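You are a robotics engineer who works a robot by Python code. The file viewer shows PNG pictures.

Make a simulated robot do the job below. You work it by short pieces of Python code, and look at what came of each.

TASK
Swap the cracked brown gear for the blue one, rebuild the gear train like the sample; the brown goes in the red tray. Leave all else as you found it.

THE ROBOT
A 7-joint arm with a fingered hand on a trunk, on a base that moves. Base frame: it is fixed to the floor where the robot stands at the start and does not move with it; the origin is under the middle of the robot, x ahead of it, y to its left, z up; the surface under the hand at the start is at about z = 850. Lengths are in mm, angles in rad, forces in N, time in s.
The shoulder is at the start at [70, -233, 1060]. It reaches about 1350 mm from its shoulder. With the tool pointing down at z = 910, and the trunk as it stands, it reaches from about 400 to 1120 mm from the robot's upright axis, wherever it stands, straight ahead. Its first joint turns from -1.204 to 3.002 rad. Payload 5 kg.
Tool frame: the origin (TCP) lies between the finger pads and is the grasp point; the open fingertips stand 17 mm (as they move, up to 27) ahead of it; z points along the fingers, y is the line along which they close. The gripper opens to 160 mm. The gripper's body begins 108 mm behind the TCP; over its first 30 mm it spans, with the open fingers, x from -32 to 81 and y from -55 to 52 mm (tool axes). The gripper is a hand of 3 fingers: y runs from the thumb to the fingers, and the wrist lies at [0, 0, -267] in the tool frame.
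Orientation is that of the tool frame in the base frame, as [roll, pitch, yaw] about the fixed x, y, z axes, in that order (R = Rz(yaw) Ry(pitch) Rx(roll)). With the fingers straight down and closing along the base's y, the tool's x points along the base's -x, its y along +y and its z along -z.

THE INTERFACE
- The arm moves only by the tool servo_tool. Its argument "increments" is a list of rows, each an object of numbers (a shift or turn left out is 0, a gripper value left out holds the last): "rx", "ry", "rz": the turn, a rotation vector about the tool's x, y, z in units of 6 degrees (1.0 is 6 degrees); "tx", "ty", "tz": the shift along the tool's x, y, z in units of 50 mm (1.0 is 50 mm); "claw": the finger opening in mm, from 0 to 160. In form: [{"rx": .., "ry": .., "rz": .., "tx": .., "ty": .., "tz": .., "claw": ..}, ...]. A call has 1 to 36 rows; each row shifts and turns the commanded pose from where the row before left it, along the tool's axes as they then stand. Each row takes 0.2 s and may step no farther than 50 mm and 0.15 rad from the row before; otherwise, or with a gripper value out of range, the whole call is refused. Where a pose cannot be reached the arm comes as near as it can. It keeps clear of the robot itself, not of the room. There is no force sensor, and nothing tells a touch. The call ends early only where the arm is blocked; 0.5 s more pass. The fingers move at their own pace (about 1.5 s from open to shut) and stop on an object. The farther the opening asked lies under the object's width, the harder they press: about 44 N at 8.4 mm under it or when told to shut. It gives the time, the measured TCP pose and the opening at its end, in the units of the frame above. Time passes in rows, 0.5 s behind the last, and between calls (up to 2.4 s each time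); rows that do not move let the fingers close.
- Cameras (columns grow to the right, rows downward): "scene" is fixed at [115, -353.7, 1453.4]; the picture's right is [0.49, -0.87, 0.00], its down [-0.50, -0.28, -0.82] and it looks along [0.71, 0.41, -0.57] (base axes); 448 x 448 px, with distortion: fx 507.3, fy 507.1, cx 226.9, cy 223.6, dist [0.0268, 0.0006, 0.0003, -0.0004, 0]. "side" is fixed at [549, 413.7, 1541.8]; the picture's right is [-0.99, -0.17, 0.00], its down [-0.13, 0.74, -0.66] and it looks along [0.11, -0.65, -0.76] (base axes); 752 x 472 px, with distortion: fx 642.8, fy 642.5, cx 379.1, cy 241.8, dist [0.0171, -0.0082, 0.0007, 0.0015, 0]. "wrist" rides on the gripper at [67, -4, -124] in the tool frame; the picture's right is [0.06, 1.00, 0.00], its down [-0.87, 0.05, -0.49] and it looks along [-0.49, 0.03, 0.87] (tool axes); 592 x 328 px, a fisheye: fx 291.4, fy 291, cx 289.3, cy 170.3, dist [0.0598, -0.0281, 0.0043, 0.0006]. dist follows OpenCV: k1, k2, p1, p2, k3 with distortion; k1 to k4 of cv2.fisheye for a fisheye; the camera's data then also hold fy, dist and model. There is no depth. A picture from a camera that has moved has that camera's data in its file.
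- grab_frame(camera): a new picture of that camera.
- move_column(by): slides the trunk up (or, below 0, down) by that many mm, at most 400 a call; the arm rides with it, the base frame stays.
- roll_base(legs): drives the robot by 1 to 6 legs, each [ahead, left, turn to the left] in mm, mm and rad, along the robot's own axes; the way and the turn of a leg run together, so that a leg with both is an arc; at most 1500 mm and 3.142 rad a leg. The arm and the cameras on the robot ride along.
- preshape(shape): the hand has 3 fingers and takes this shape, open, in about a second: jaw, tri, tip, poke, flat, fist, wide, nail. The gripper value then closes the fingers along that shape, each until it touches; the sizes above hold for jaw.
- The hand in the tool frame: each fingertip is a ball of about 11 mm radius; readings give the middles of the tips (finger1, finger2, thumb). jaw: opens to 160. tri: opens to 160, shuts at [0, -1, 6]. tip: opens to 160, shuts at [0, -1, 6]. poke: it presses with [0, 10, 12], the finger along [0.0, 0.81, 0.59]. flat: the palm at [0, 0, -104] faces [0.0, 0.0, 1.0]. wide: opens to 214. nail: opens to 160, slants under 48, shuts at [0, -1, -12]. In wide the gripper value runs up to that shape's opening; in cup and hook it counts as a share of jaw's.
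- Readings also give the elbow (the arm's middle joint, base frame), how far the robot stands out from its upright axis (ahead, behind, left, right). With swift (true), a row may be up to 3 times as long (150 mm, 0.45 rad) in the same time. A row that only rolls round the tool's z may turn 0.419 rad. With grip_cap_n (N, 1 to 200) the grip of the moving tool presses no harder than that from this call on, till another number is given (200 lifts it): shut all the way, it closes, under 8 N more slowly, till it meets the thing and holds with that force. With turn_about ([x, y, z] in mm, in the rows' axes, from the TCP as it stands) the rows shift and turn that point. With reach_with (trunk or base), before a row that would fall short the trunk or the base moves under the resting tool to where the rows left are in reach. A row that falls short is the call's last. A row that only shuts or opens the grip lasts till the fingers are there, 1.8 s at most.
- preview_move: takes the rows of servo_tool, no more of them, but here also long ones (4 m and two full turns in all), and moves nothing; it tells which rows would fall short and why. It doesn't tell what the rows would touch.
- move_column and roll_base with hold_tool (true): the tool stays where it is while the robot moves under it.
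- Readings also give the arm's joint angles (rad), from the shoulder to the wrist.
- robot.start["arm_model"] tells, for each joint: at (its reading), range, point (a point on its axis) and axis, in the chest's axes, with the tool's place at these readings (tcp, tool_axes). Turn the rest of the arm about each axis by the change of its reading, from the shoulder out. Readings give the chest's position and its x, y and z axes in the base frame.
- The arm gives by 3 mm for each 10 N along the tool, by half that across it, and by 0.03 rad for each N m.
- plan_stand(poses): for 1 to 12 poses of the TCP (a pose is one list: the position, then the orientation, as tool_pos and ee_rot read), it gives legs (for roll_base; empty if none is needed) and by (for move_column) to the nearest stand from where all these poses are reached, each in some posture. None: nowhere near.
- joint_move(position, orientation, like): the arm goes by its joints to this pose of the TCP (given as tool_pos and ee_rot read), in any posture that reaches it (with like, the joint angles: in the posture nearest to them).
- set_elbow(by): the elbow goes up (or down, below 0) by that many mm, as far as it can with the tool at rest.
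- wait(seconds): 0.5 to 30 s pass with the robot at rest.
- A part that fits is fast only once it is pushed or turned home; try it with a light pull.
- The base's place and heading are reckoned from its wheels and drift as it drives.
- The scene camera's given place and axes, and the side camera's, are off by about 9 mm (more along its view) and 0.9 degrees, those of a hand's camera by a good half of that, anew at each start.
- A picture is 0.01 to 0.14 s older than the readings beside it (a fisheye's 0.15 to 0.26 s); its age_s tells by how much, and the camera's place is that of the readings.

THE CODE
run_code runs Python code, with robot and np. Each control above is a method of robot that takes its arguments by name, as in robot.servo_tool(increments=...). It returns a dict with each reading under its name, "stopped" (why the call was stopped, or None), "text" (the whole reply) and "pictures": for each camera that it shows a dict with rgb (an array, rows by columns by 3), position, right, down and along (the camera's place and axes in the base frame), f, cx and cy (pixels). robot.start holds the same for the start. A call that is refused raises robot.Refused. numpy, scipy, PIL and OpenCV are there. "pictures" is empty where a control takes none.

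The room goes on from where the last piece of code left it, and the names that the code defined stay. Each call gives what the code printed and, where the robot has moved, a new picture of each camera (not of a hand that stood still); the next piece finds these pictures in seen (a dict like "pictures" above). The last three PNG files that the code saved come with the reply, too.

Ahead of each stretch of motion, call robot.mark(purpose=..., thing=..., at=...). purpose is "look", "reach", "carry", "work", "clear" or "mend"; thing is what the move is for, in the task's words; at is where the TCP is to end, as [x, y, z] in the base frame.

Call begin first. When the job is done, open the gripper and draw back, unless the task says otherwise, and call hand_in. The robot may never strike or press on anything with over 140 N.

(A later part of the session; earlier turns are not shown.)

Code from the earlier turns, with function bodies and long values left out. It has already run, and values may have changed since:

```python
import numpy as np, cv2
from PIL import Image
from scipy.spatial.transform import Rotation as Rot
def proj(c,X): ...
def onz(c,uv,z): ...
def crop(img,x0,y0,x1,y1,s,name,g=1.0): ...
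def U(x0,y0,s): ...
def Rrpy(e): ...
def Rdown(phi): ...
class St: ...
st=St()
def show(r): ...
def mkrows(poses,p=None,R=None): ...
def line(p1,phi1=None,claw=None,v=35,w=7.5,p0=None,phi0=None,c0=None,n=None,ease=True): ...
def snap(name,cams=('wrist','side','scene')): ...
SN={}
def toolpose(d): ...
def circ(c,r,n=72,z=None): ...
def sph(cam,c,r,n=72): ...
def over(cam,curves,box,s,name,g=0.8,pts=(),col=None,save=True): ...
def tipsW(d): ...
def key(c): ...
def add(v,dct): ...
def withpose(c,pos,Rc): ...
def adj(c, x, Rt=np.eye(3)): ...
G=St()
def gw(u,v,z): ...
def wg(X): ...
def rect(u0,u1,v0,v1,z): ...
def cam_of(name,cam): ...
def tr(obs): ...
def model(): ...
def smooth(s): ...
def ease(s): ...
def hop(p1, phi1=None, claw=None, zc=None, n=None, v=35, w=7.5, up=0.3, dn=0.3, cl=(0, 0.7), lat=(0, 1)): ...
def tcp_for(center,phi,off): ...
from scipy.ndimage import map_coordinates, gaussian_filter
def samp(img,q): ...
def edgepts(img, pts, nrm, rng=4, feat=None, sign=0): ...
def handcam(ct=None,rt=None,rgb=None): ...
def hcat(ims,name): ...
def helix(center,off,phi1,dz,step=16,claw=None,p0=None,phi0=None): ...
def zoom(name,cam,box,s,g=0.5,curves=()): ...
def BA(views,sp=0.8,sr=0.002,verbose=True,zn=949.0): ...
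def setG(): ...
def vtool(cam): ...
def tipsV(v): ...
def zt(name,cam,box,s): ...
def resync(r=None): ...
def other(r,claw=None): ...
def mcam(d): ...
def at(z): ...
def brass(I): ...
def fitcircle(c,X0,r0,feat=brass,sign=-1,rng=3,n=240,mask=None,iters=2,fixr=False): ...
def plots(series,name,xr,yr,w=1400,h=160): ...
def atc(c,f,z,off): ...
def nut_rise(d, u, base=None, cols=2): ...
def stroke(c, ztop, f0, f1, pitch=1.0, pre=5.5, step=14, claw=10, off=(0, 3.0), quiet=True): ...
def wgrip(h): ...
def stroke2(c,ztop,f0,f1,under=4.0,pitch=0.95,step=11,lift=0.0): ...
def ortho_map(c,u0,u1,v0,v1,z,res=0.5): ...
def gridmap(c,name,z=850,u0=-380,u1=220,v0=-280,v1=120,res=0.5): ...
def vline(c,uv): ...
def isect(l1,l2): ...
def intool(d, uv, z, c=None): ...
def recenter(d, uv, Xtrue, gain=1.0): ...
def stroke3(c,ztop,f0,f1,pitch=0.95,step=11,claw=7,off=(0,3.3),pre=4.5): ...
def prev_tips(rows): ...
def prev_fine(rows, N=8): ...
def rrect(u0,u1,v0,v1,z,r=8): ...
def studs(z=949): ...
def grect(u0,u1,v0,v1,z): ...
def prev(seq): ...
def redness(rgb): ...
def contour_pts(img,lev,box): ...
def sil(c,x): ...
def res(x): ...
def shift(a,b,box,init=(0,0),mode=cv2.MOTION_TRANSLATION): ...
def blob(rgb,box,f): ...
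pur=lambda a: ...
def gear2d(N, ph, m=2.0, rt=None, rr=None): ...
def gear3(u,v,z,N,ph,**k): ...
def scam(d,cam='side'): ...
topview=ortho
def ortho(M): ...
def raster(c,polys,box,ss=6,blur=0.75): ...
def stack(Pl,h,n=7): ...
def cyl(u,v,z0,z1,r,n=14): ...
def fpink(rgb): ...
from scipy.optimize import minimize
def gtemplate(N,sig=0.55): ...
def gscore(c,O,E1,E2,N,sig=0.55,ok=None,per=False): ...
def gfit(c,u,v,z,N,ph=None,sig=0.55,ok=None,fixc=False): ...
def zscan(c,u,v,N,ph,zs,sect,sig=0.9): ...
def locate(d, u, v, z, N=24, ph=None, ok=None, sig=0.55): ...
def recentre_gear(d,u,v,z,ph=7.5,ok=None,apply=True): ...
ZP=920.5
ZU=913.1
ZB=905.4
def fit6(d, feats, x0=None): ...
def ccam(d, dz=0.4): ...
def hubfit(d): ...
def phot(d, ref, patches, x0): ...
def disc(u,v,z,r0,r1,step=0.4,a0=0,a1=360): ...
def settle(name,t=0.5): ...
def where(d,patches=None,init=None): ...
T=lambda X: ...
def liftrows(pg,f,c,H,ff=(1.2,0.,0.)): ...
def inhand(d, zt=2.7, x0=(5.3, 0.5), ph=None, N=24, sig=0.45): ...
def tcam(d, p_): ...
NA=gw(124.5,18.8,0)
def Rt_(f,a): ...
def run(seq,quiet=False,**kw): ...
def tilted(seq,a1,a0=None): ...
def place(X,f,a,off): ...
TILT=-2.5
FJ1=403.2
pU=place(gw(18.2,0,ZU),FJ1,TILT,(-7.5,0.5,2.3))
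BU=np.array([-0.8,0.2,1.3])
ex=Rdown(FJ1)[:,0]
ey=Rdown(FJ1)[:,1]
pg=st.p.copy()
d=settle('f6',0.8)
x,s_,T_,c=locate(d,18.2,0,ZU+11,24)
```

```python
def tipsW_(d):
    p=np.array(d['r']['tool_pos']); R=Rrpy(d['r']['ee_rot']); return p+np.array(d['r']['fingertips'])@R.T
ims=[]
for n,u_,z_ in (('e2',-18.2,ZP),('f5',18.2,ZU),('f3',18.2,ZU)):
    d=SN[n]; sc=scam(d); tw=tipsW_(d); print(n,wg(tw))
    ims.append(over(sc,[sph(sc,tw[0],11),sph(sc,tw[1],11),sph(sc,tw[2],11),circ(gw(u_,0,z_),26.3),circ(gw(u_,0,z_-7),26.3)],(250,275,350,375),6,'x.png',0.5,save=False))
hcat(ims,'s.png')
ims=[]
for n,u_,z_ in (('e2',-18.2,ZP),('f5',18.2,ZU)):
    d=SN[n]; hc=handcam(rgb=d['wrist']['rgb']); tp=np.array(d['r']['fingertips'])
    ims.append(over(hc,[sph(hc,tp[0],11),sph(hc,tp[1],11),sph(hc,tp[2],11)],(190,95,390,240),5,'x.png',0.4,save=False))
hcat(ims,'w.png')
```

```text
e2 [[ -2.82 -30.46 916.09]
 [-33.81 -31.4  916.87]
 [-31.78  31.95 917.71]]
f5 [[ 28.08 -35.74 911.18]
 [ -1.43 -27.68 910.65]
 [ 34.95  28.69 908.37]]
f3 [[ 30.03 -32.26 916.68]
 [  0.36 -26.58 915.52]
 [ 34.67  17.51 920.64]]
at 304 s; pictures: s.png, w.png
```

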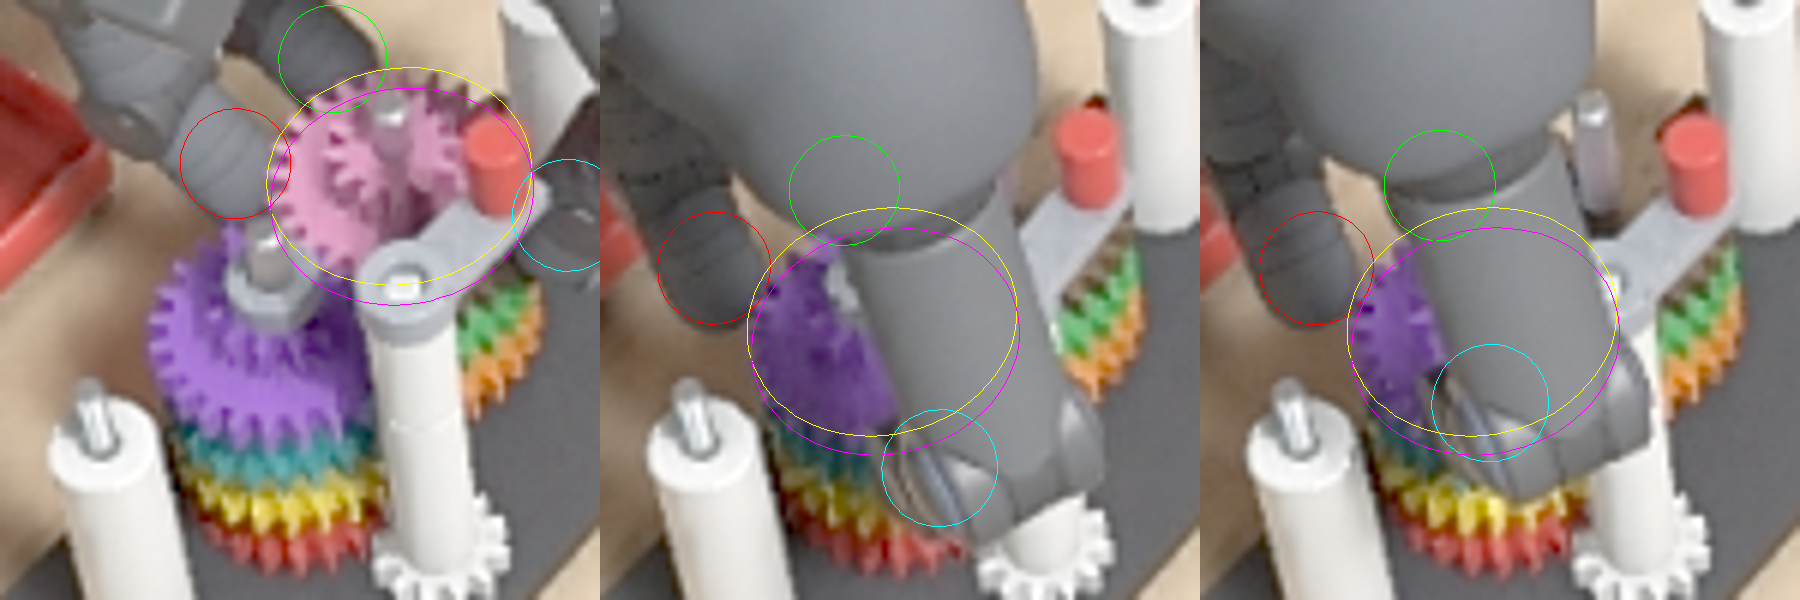

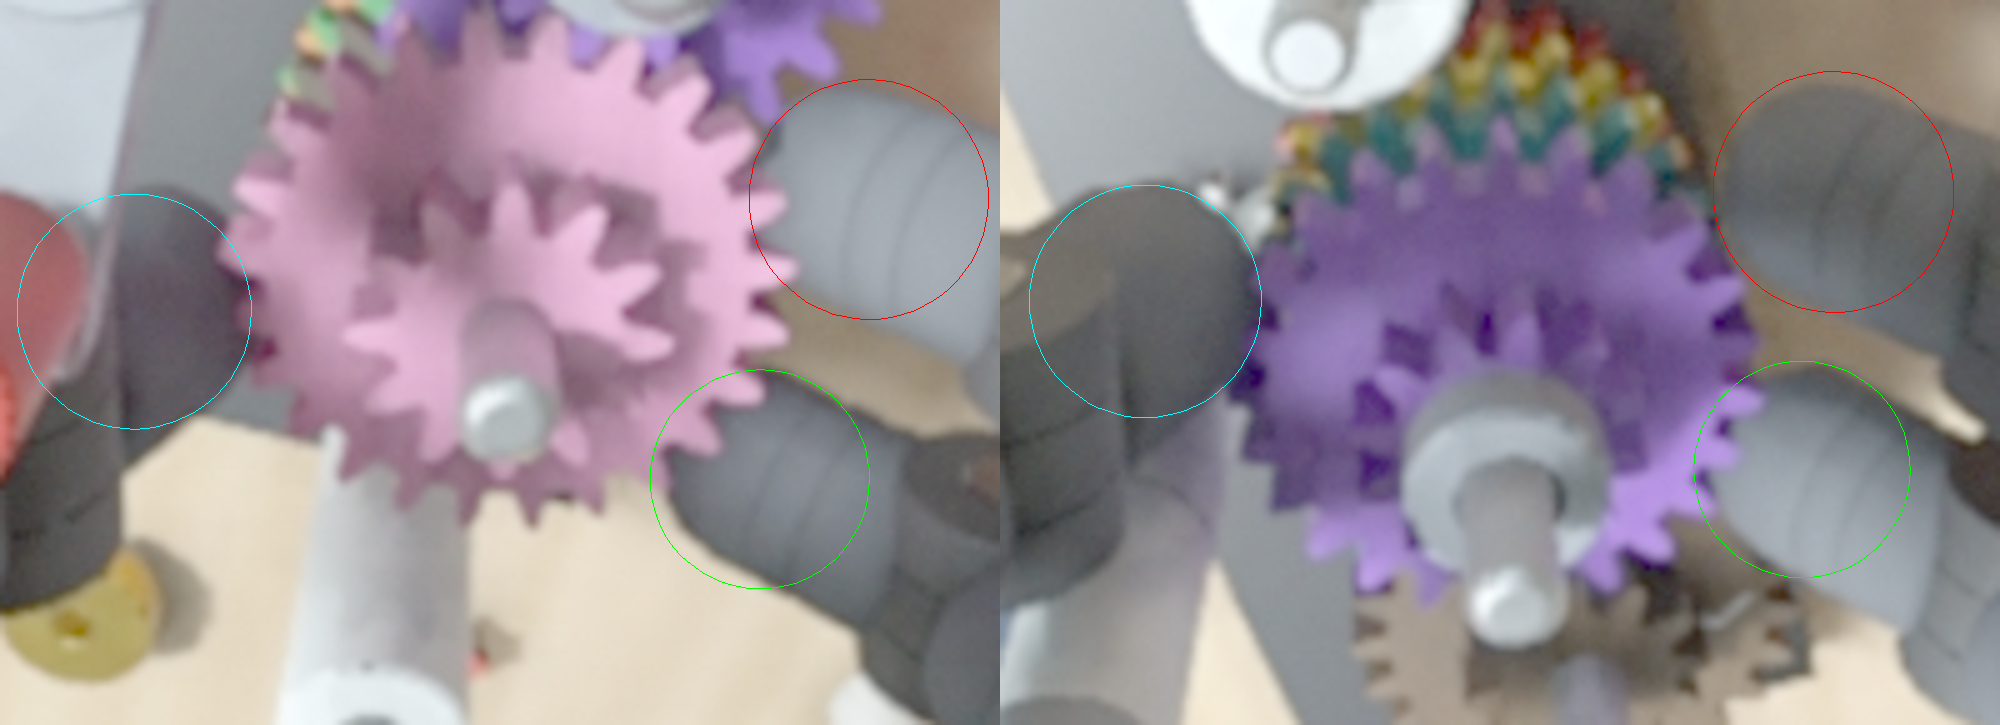

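```python
hcat([zoom(n,'side',(300,290,350,385),7,0.7) for n in ('f0','f1','f2','f4','f5')],'s.png')
for n in ('f0','f1','f2','f3','f4','f5','f6'):
    sc=scam(SN[n]); k=blob(sc['rgb'],(322,290,345,303),lambda a:np.clip((a[...,0]-a[...,1]-95)/30,0,1)*np.clip((a[...,0]-a[...,2]-100)/30,0,1))
    print(n,np.round(k,2),np.round(wg(onz(sc,k,974)),1), 'brown',gfit(mcam(SN[n]),-18.2,0,ZB,24))
```

```text
f0 [332.16 298.62] [ -7.4  37.5 974. ] brown (array([-17.19,   0.43,   8.54]), np.float64(0.476))
f1 [332.19 298.61] [ -7.5  37.5 974. ] brown (array([-16.41,  -0.06,   8.71]), np.float64(0.36))
f2 [332.19 298.61] [ -7.5  37.5 974. ] brown (array([-18.73,   0.97,   3.22]), np.float64(0.321))
f3 [332.17 298.61] [ -7.5  37.5 974. ] brown (array([-18.58,   0.31,   3.69]), np.float64(0.302))
f4 [332.25 298.6 ] [ -7.5  37.6 974. ] brown (array([-18.01,   1.1 ,   4.57]), np.float64(0.343))
f5 [331.09 297.85] [ -7.6  35.9 974. ] brown (array([-17.23,   1.08,   2.77]), np.float64(0.346))
f6 [331.1  297.85] [ -7.6  35.9 974. ] brown (array([-16.39,   0.21,   2.31]), np.float64(0.309))
at 304 s; pictures: s.png
```

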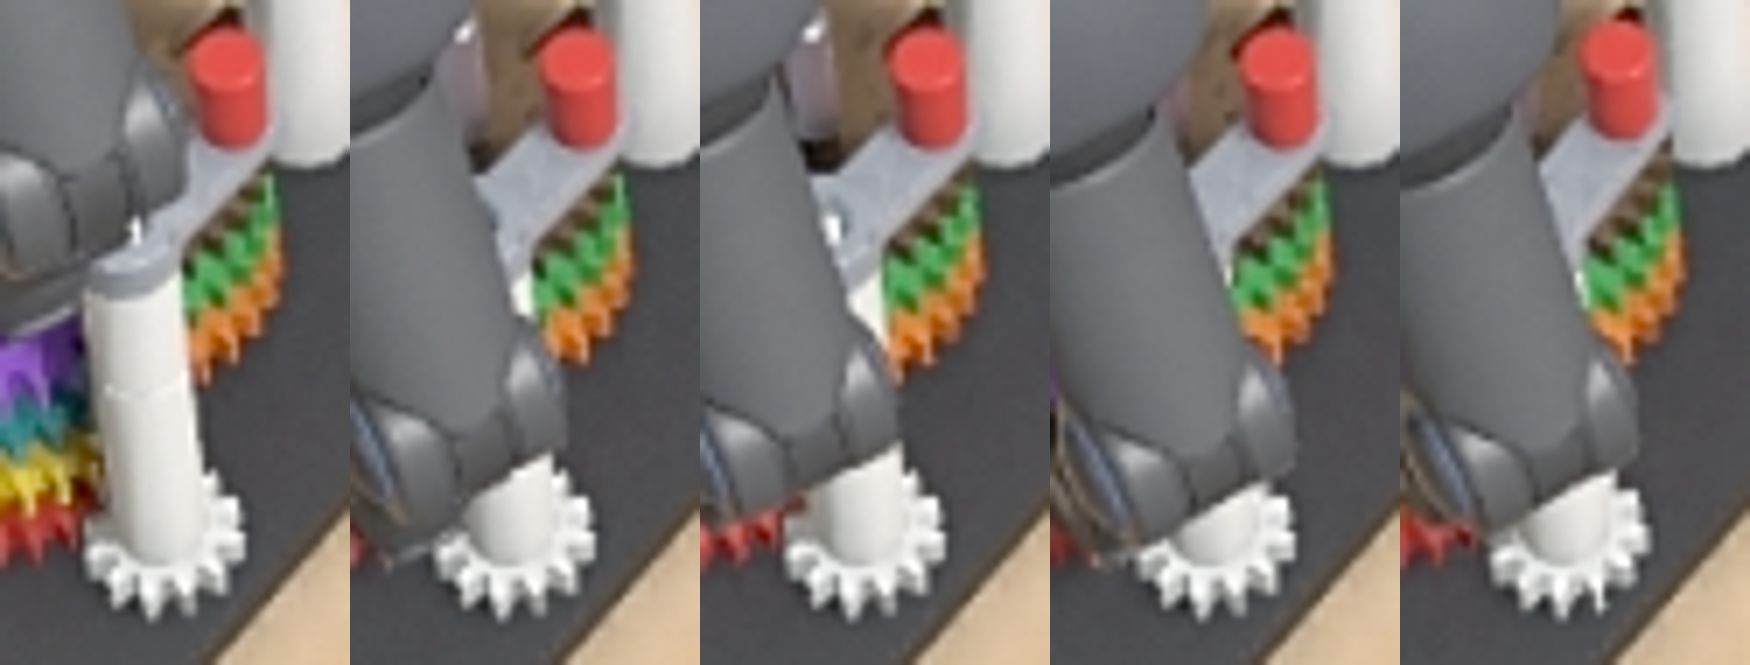

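```python
robot.mark(purpose='mend',thing='purple gear (pinch slid off; grip it anew)',at=list(map(float,pU)))
p0=st.p.copy(); pg=p0+[-0.8,-0.5,-12.0]+0.4*ex
r=run([(p0,FJ1,56)],grip_cap_n=200)
r=run(line(pg,FJ1,55,n=3))
r=run([(pg,FJ1,38)],grip_cap_n=7)
r=other(robot.wait(seconds=0.6)); r=other(robot.wait(seconds=0.6))
d=settle('f7',0.6); x,s_,T_,c=locate(d,18.2,0,ZU,24); print(x,s_,T_); print(wg(tipsW_(d)))
crop(d['wrist']['rgb'],150,70,450,300,5,'w.png',0.6)
```

```text
t 305.0 stop None pos [721.8, 38.1, 924.9] d [-1.34 -1.9  -0.2 ] rot err(deg) [-0.19 -0.1   0.25] w 55.7
   tips [[15.1, 38.1, 5.8], [-15.5, 38.5, 5.3], [0.8, -40.5, 4.8]] q [2.405, 0.14, -2.251, 1.808, -0.911, 0.651, -2.3]
t 305.9 stop None pos [721.1, 39.2, 912.4] d [-1.54 -0.6  -0.7 ] rot err(deg) [-0.19 -0.1   0.25] w 55.8
   tips [[15.1, 38.1, 5.8], [-15.5, 38.5, 5.3], [0.8, -40.5, 4.8]] q [2.391, 0.14, -2.253, 1.813, -0.906, 0.634, -2.293]
t 307.2 stop None pos [722.9, 39.5, 916.3] d [ 0.26 -0.3   3.2 ] rot err(deg) [-0.19 -0.1   0.25] w 39.6
   tips [[14.4, 27.2, 5.5], [-15.0, 31.6, 5.7], [-0.3, -30.5, 4.4]] q [2.393, 0.138, -2.251, 1.81, -0.908, 0.637, -2.295]
t 307.9 stop None pos [723.0, 39.4, 916.0] d [ 0.36 -0.4   2.9 ] rot err(deg) [-0.19 -0.1   0.19] w 38.4
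   tips [[14.8, 24.8, 5.0], [-14.8, 31.8, 7.3], [-0.3, -30.6, 3.6]] q [2.391, 0.14, -2.251, 1.81, -0.908, 0.637, -2.295]
t 308.5 stop None pos [721.6, 39.7, 914.9] d [-1.04 -0.1   1.8 ] rot err(deg) [-0.19 -0.1   0.36] w 39.3
   tips [[14.4, 27.2, 5.3], [-15.1, 31.6, 6.0], [0.5, -31.2, 4.1]] q [2.393, 0.14, -2.253, 1.812, -0.906, 0.635, -2.297]
t 309.2 stop None pos [721.4, 39.5, 916.0] d [-1.24 -0.3   2.9 ] rot err(deg) [-0.15 -0.14  0.25] w 39.3
   tips [[14.4, 27.2, 5.3], [-15.7, 33.2, 7.5], [0.0, -32.2, 5.1]] q [2.393, 0.14, -2.251, 1.81, -0.906, 0.635, -2.295]
[17.91 -0.61  8.38] 0.418 [-9.52  1.52  2.85]
[[ 29.85 -31.8  912.  ]
 [ -0.53 -27.35 910.09]
 [ 36.38  28.92 909.37]]
at 310 s; pictures: scene, wrist, side, w.png
```

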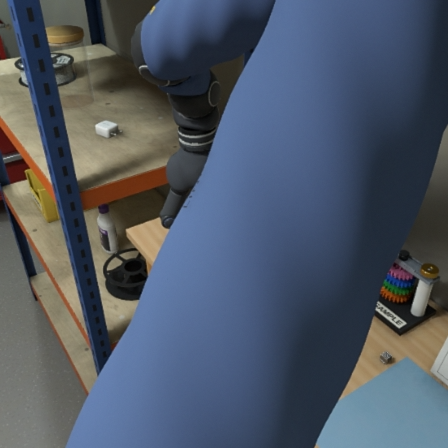

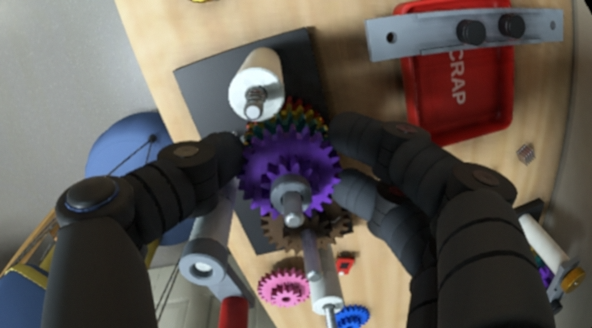

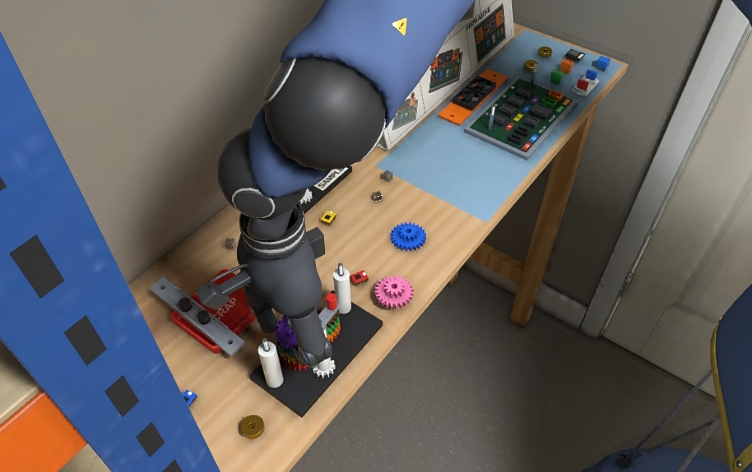

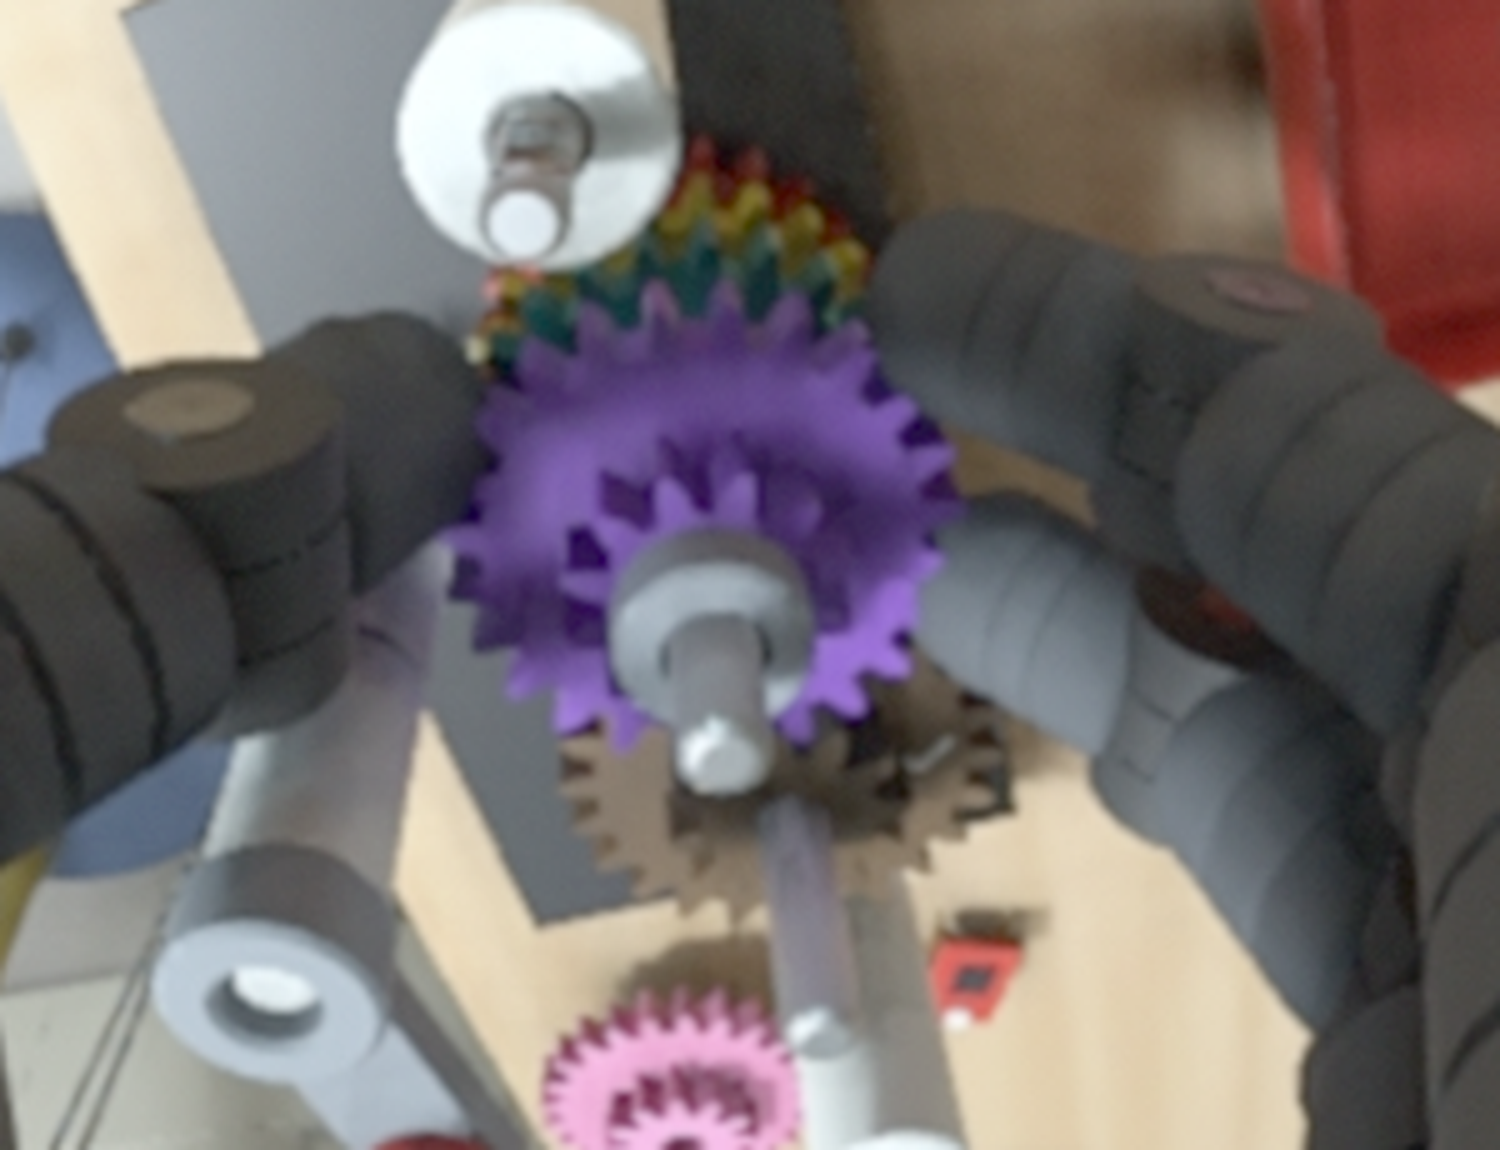

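```python
pg=st.p.copy()
r=run([(pg+np.array([0.8,0.8,0])*min(1,z/5)+[0,0,z],FJ1,38) for z in (2,4,6,8,10)])
r=other(robot.wait(seconds=0.5))
d=settle('f8',0.6); print(wg(tipsW_(d)))
for z in (0,4,8): print(z,locate(d,18.2,0,ZU+z,24)[:3])
hcat([zoom(n,'side',(265,285,325,365),10,0.6) for n in ('f7','f8')],'s.png')
crop(d['wrist']['rgb'],150,70,450,300,5,'w.png',0.6)
```

```text
t 313.6 stop None pos [722.0, 40.5, 923.3] d [-1.44 -0.1   0.2 ] rot err(deg) [-0.27 -0.18  0.25] w 36.3
   tips [[14.4, 27.2, 5.3], [-14.6, 30.6, 5.6], [0.4, -28.9, 4.7]] q [2.402, 0.138, -2.25, 1.805, -0.913, 0.649, -2.3]
t 314.1 stop None pos [722.2, 41.0, 924.0] d [-1.24  0.4   0.9 ] rot err(deg) [-0.35 -0.09  0.25] w 38.0
   tips [[15.0, 27.3, 6.6], [-14.8, 28.9, 5.8], [0.0, -31.4, 4.5]] q [2.402, 0.136, -2.25, 1.803, -0.915, 0.651, -2.3]
t 314.7 stop None pos [721.9, 41.2, 924.1] d [-1.54  0.6   1.  ] rot err(deg) [-0.51 -0.09  0.13] w 37.1
   tips [[15.2, 27.1, 6.2], [-14.8, 28.9, 5.8], [0.5, -30.3, 4.0]] q [2.403, 0.136, -2.25, 1.803, -0.915, 0.651, -2.3]
[[ 32.28 -31.71 919.23]
 [  3.47 -23.18 919.87]
 [ 37.99  27.3  918.54]]
0 (array([17.71,  0.12,  7.84]), np.float64(0.307), array([-10.2 ,   1.36,  13.18]))
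4 (array([20.2 , -0.24,  7.91]), np.float64(0.317), array([-7.75,  1.06,  9.15]))
8 (array([19.3 , -1.02, -0.37]), np.float64(0.276), array([-8.35,  2.3 ,  5.21]))
at 315 s; pictures: scene, wrist, side, s.png, w.png
```

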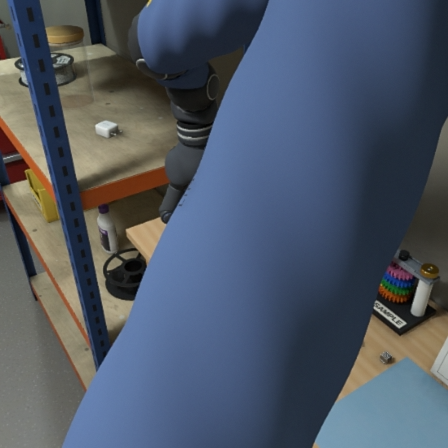

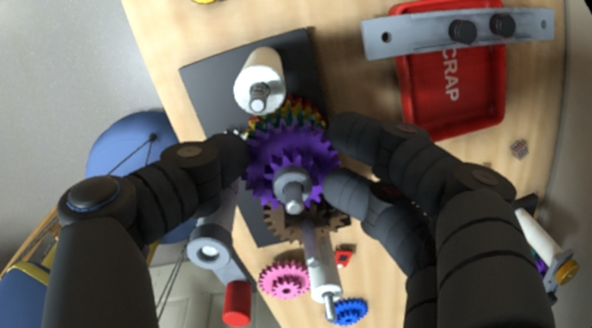

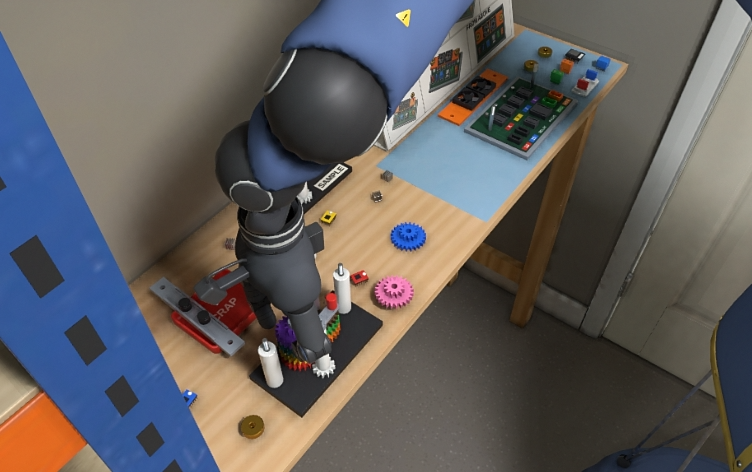

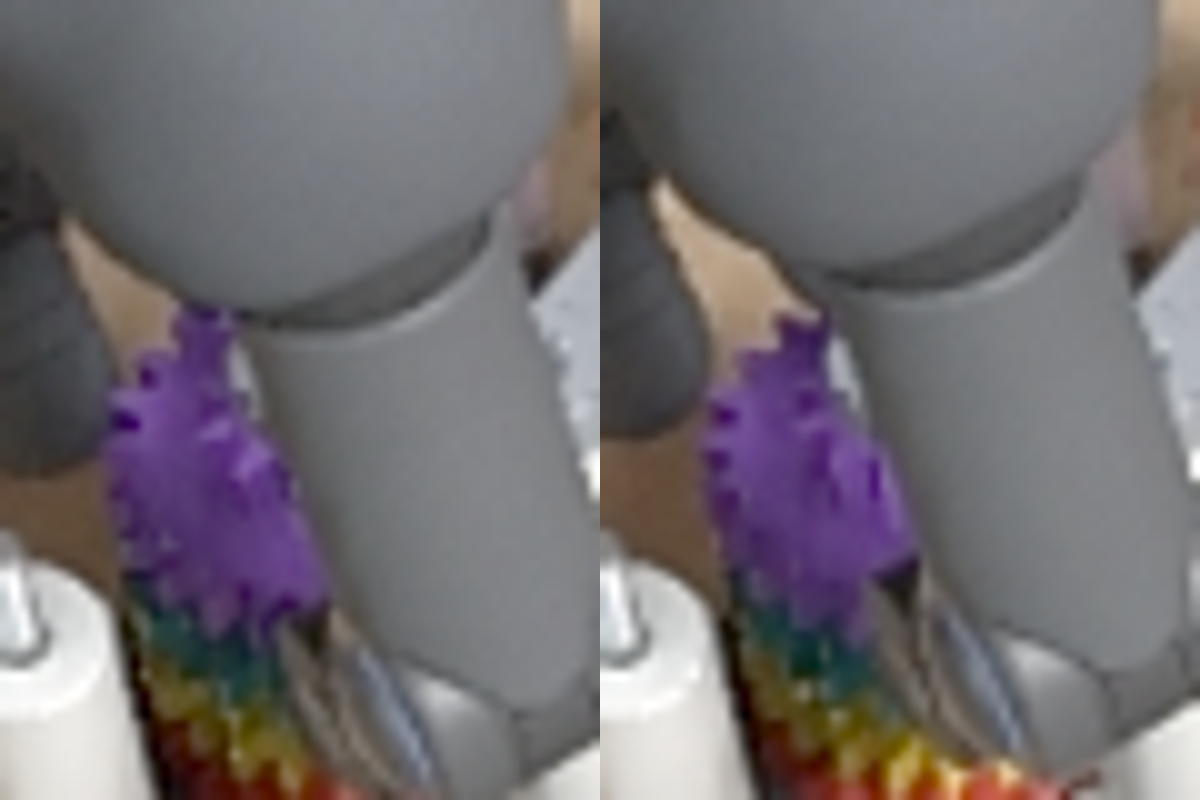

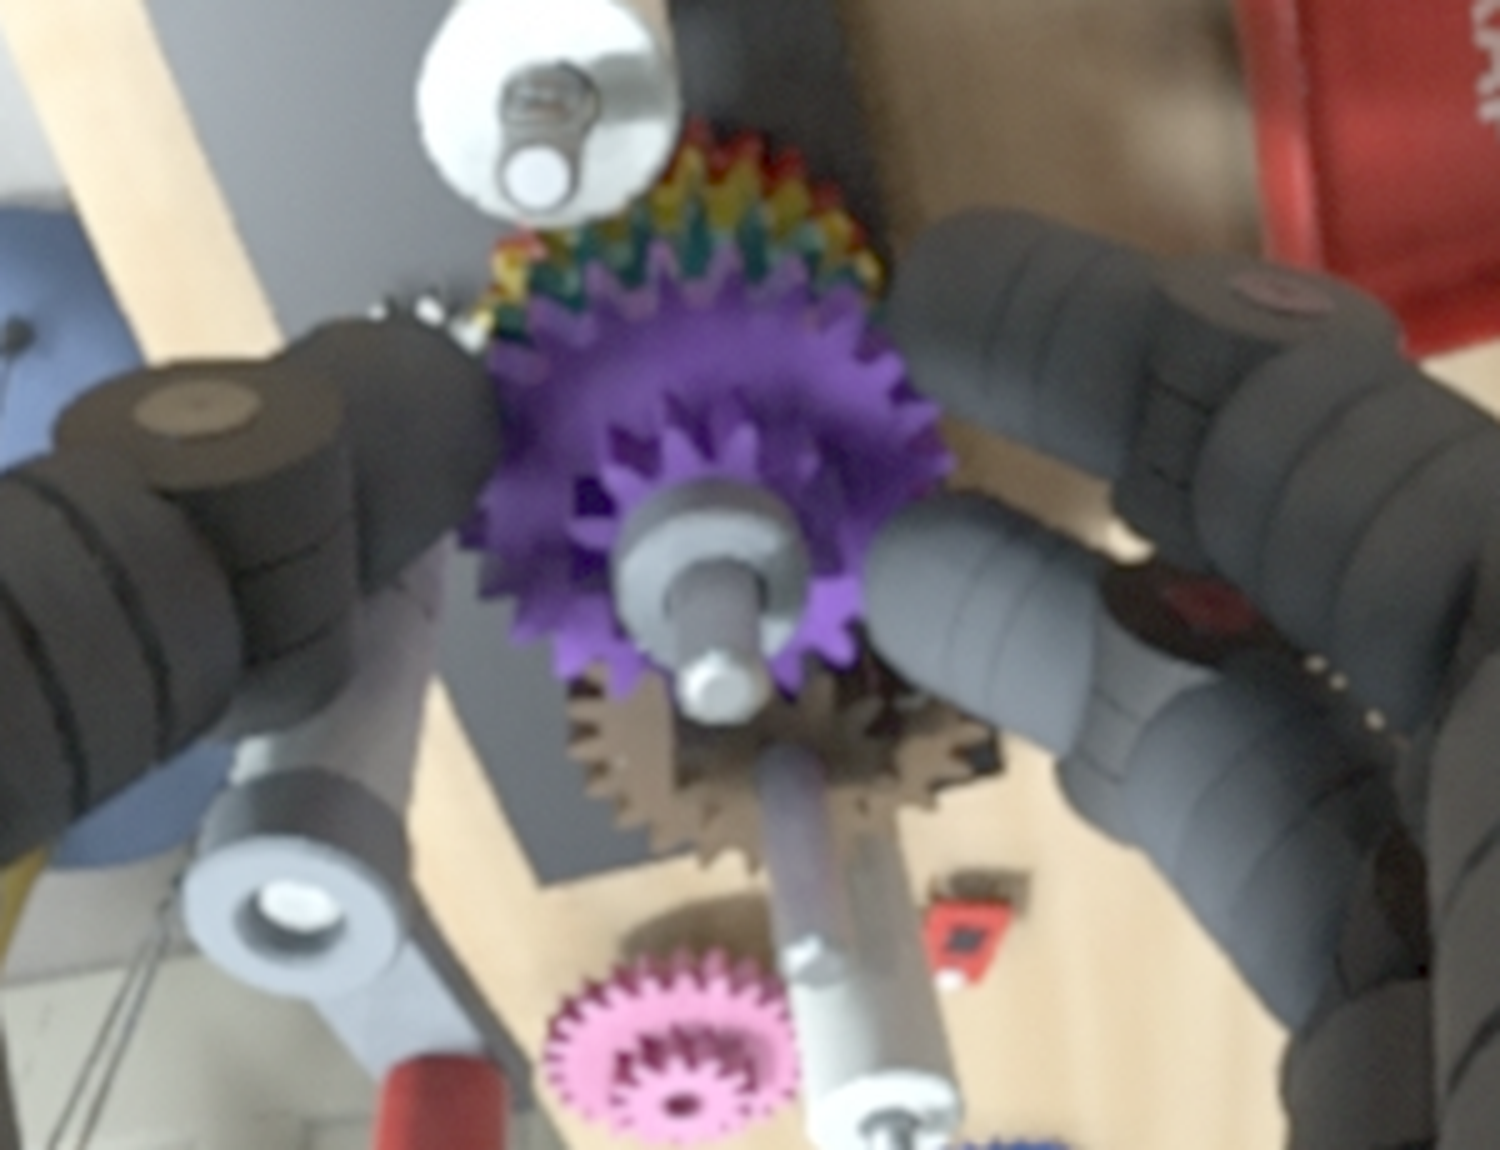

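```python
ims=[]; ims2=[]
ref=SN['f4']; cr=mcam(ref)
def patchshift(d,ref,P_,x0=(0,0)):
    cr=mcam(ref); c0=mcam(d); Ir=gaussian_filter(ref['wrist']['rgb'].astype(float),(.5,.5,0)); I0=gaussian_filter(d['wrist']['rgb'].astype(float),(.5,.5,0))
    t=samp(Ir,proj(cr,P_)[None])[0]; t=(t-t.mean(0))/t.std()
    def cost(x):
        v=samp(I0,proj(c0,P_+x[0]*G.u+x[1]*G.v)[None])[0]; v=(v-v.mean(0))/v.std(); return ((v-t)**2).mean()
    g_=min((cost([x0[0]+a,x0[1]+b]),x0[0]+a,x0[1]+b) for a in np.arange(-3,3.1,1) for b in np.arange(-3,3.1,1))
    o_=minimize(cost,g_[1:],method='Nelder-Mead',options=dict(initial_simplex=np.array(g_[1:])+np.array([[0,0],[.3,0],[0,.3]]),xatol=.005)); return o_.x,o_.fun
for n in ('f1','f2','f3','f4','f5','f6','f7','f8'):
    a,fa=patchshift(SN[n],ref,disc(18.0,0.8,943,0,4,.2)); b,fb=patchshift(SN[n],ref,disc(18.2,0.8,929,6.5,10.8,.3,-110,70),a); e,fe=patchshift(SN[n],ref,disc(65.8,0.8,949,0,3.5,.2),a)
    print(n,'tip',a,round(fa,2),'ring-tip',b-a,round(fb,2))
    ims.append(topview(mcam(SN[n]),18.2+a[0],0.8+a[1],12,929,0.05,0.7))
im=Image.new('RGB',(1920,960))
for i,k in enumerate(ims): im.paste(k,(480*(i%4),480*(i//4)))
im.save('w.png')
hcat([zoom(n,'side',(280,305,312,340),14,0.8) for n in ('c8','d5','d9','e3')],'s.png')
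```

```text
f1 tip [ 1.47 -1.1 ] 0.02 ring-tip [-0.63  0.15] 0.09
f2 tip [-0.72 -0.74] 0.04 ring-tip [ 0.33 -0.44] 0.08
f3 tip [-0.41 -0.71] 0.06 ring-tip [-0.56 -0.05] 0.13
f4 tip [0. 0.] 0.0 ring-tip [0. 0.] 0.0
f5 tip [ 1.02 -0.27] 0.02 ring-tip [ 0.07 -0.14] 0.03
f6 tip [ 1.75 -0.37] 0.04 ring-tip [-0.76  0.1 ] 0.06
f7 tip [ 0.   -1.96] 0.04 ring-tip [-0.62  0.23] 0.04
f8 tip [-0.48 -1.3 ] 0.02 ring-tip [-0.66  0.13] 0.07
at 315 s; pictures: w.png, s.png
```

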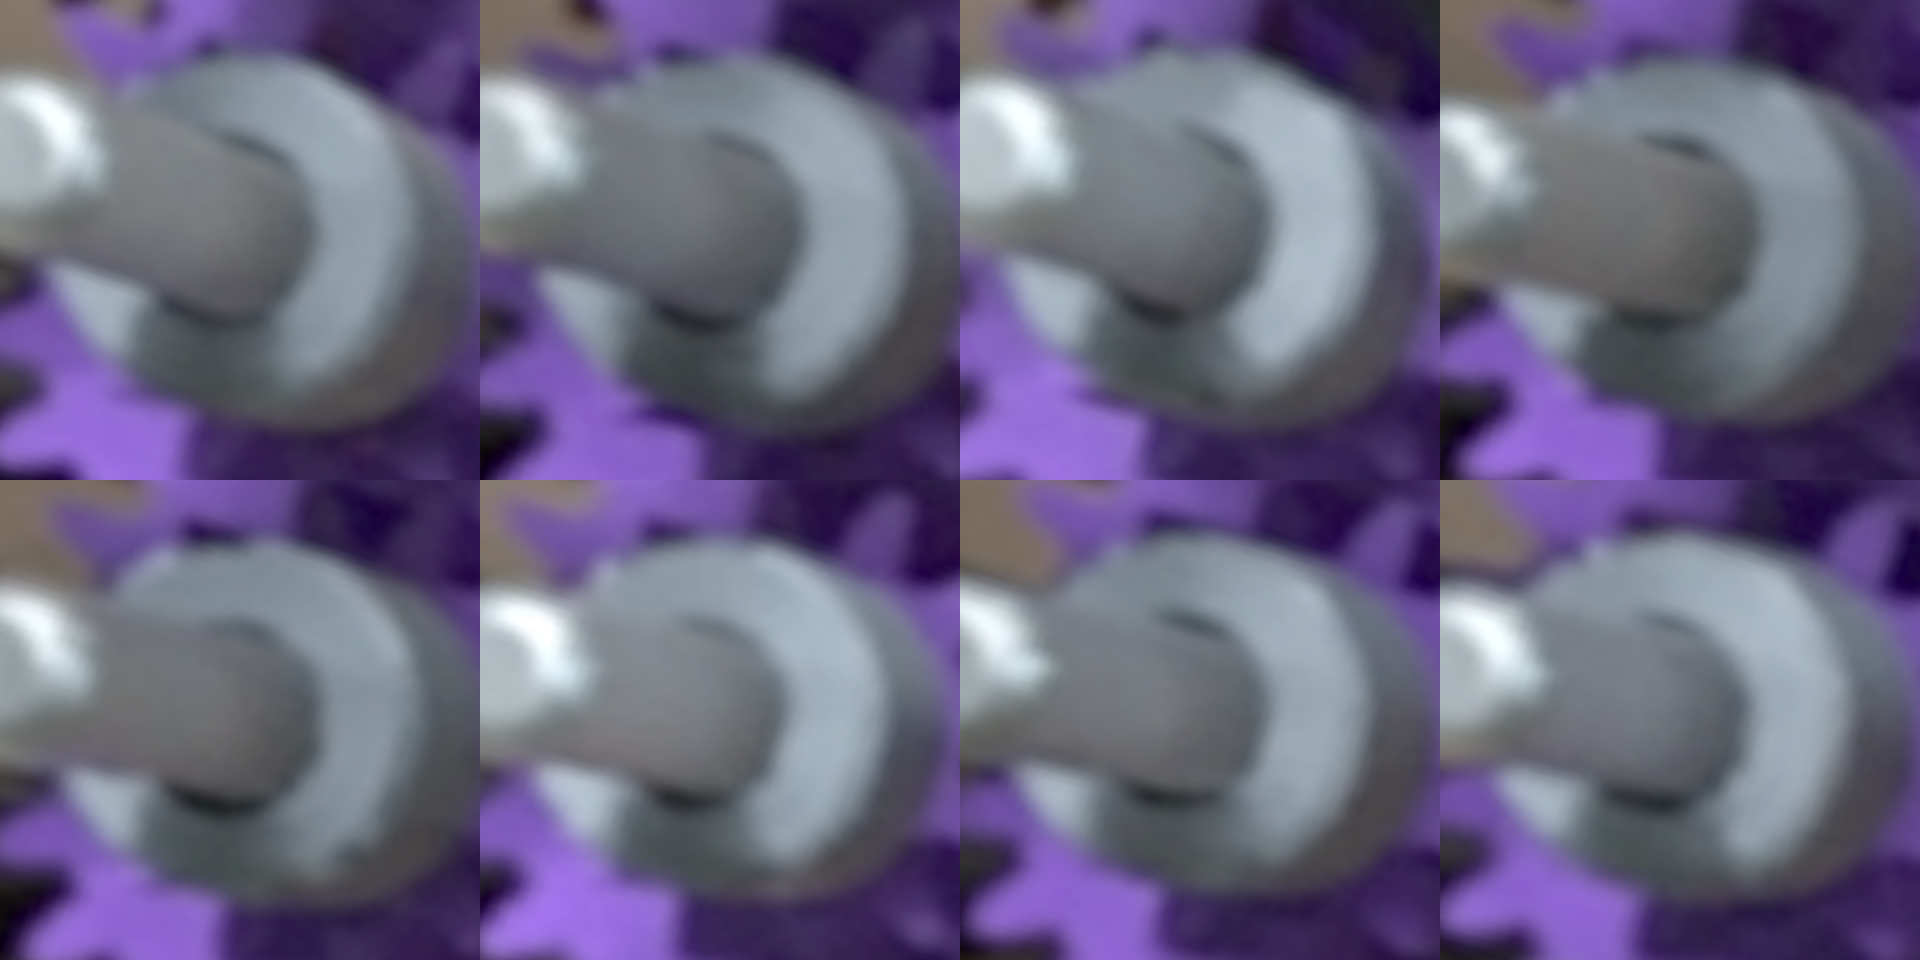

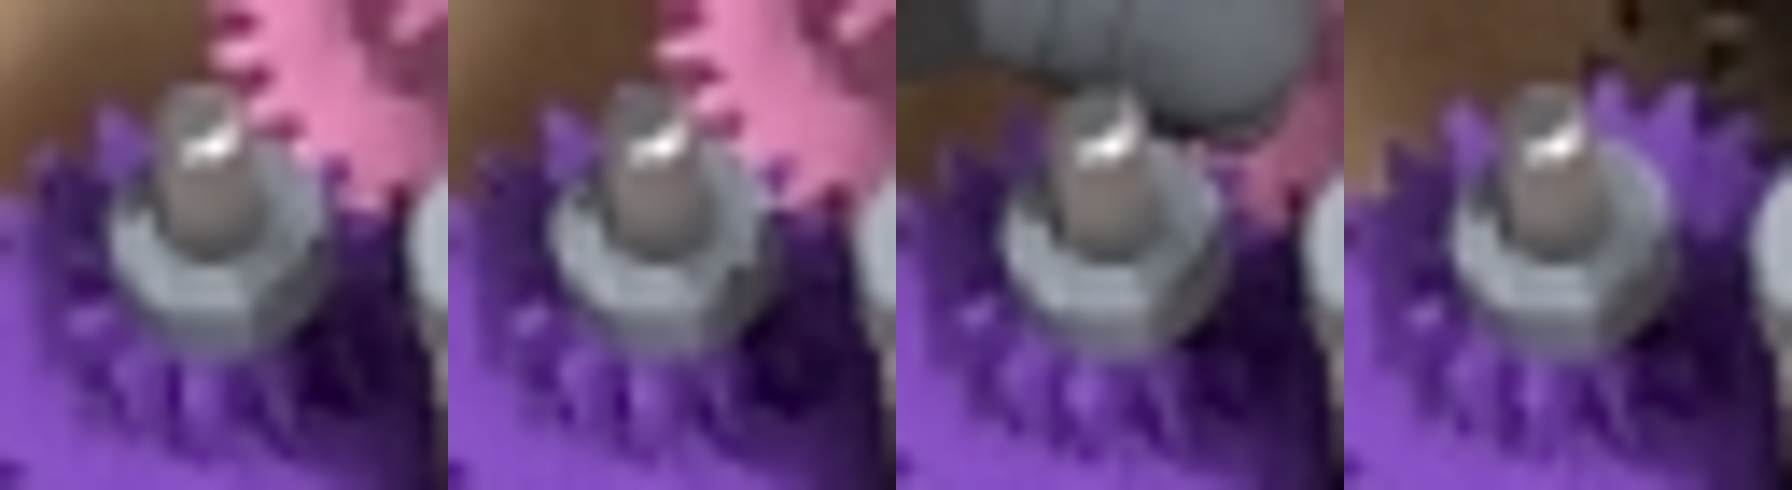

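```python
FN1=394.7; TN=-3.0
pN=place(gw(18.2,0,ZU),FN1,TN,(-3.5,-0.3,-7.0))
robot.mark(purpose='mend',thing='purple gear (jaw grip does not lift it; nails under its wheel)',at=list(map(float,pN)))
p0=st.p.copy()
r=run([(p0,FJ1,58)],grip_cap_n=200)
ph_=np.r_[pN[:2],936]-BU*[1,1,0]
r=run(tilted([(p0+[0,0,6],FJ1-3,60),(0.5*(p0+ph_)+[0,0,5],FJ1-6.5,70),(ph_,FN1,80)],TN),quiet=True)
r=other(robot.preshape(shape='nail'),160)
r=run([(ph_,FN1,52)])
d=settle('g0'); x,s_,T_,c=locate(d,18.2,0,ZU,24); print(x,s_,T_); print(wg(tipsW_(d)))
crop(d['side']['rgb'],230,240,400,400,6,'s.png',0.7)
crop(d['wrist']['rgb'],150,70,450,300,5,'w.png',0.6)
```

```text
t 315.6 stop None pos [720.6, 40.2, 923.6] d [-2.84 -0.4   0.5 ] rot err(deg) [-0.23 -0.14  0.25] w 59.0
   tips [[15.2, 38.5, 5.6], [-16.4, 39.8, 6.2], [-0.1, -41.7, 5.2]] q [2.402, 0.138, -2.248, 1.806, -0.913, 0.648, -2.299]
t 317.6 stop None pos [718.5, 34.9, 934.5] d [-2.64  0.2  -1.5 ] rot err(deg) [-0.21 -0.56  0.08] w 159.3
   tips [[14.5, 88.6, 6.9], [-14.5, 90.4, 7.1], [-0.9, -90.8, 5.2]] q [2.409, 0.154, -2.229, 1.81, -0.951, 0.649, -2.168]
t 320.3 stop None pos [718.5, 34.9, 934.5] d [-2.64  0.2  -1.5 ] rot err(deg) [-0.21 -0.56  0.08] w 51.1
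   tips [[15.9, 34.7, -8.4], [-14.8, 35.1, -8.9], [-0.3, -36.2, -9.7]] q [2.409, 0.154, -2.229, 1.81, -0.951, 0.649, -2.168]
t 320.8 stop None pos [718.5, 34.9, 934.5] d [-2.64  0.2  -1.5 ] rot err(deg) [-0.21 -0.56  0.08] w 51.1
   tips [[15.2, 36.4, -9.4], [-15.2, 35.5, -8.4], [0.2, -37.1, -10.2]] q [2.409, 0.154, -2.229, 1.81, -0.951, 0.649, -2.168]
[17.42  0.31  8.39] 0.602 [-3.98 -2.03 22.92]
[[ 16.45 -39.26 946.18]
 [ -9.88 -24.05 944.94]
 [ 38.23  32.43 942.44]]
at 321 s; pictures: scene, wrist, side, s.png, w.png
```

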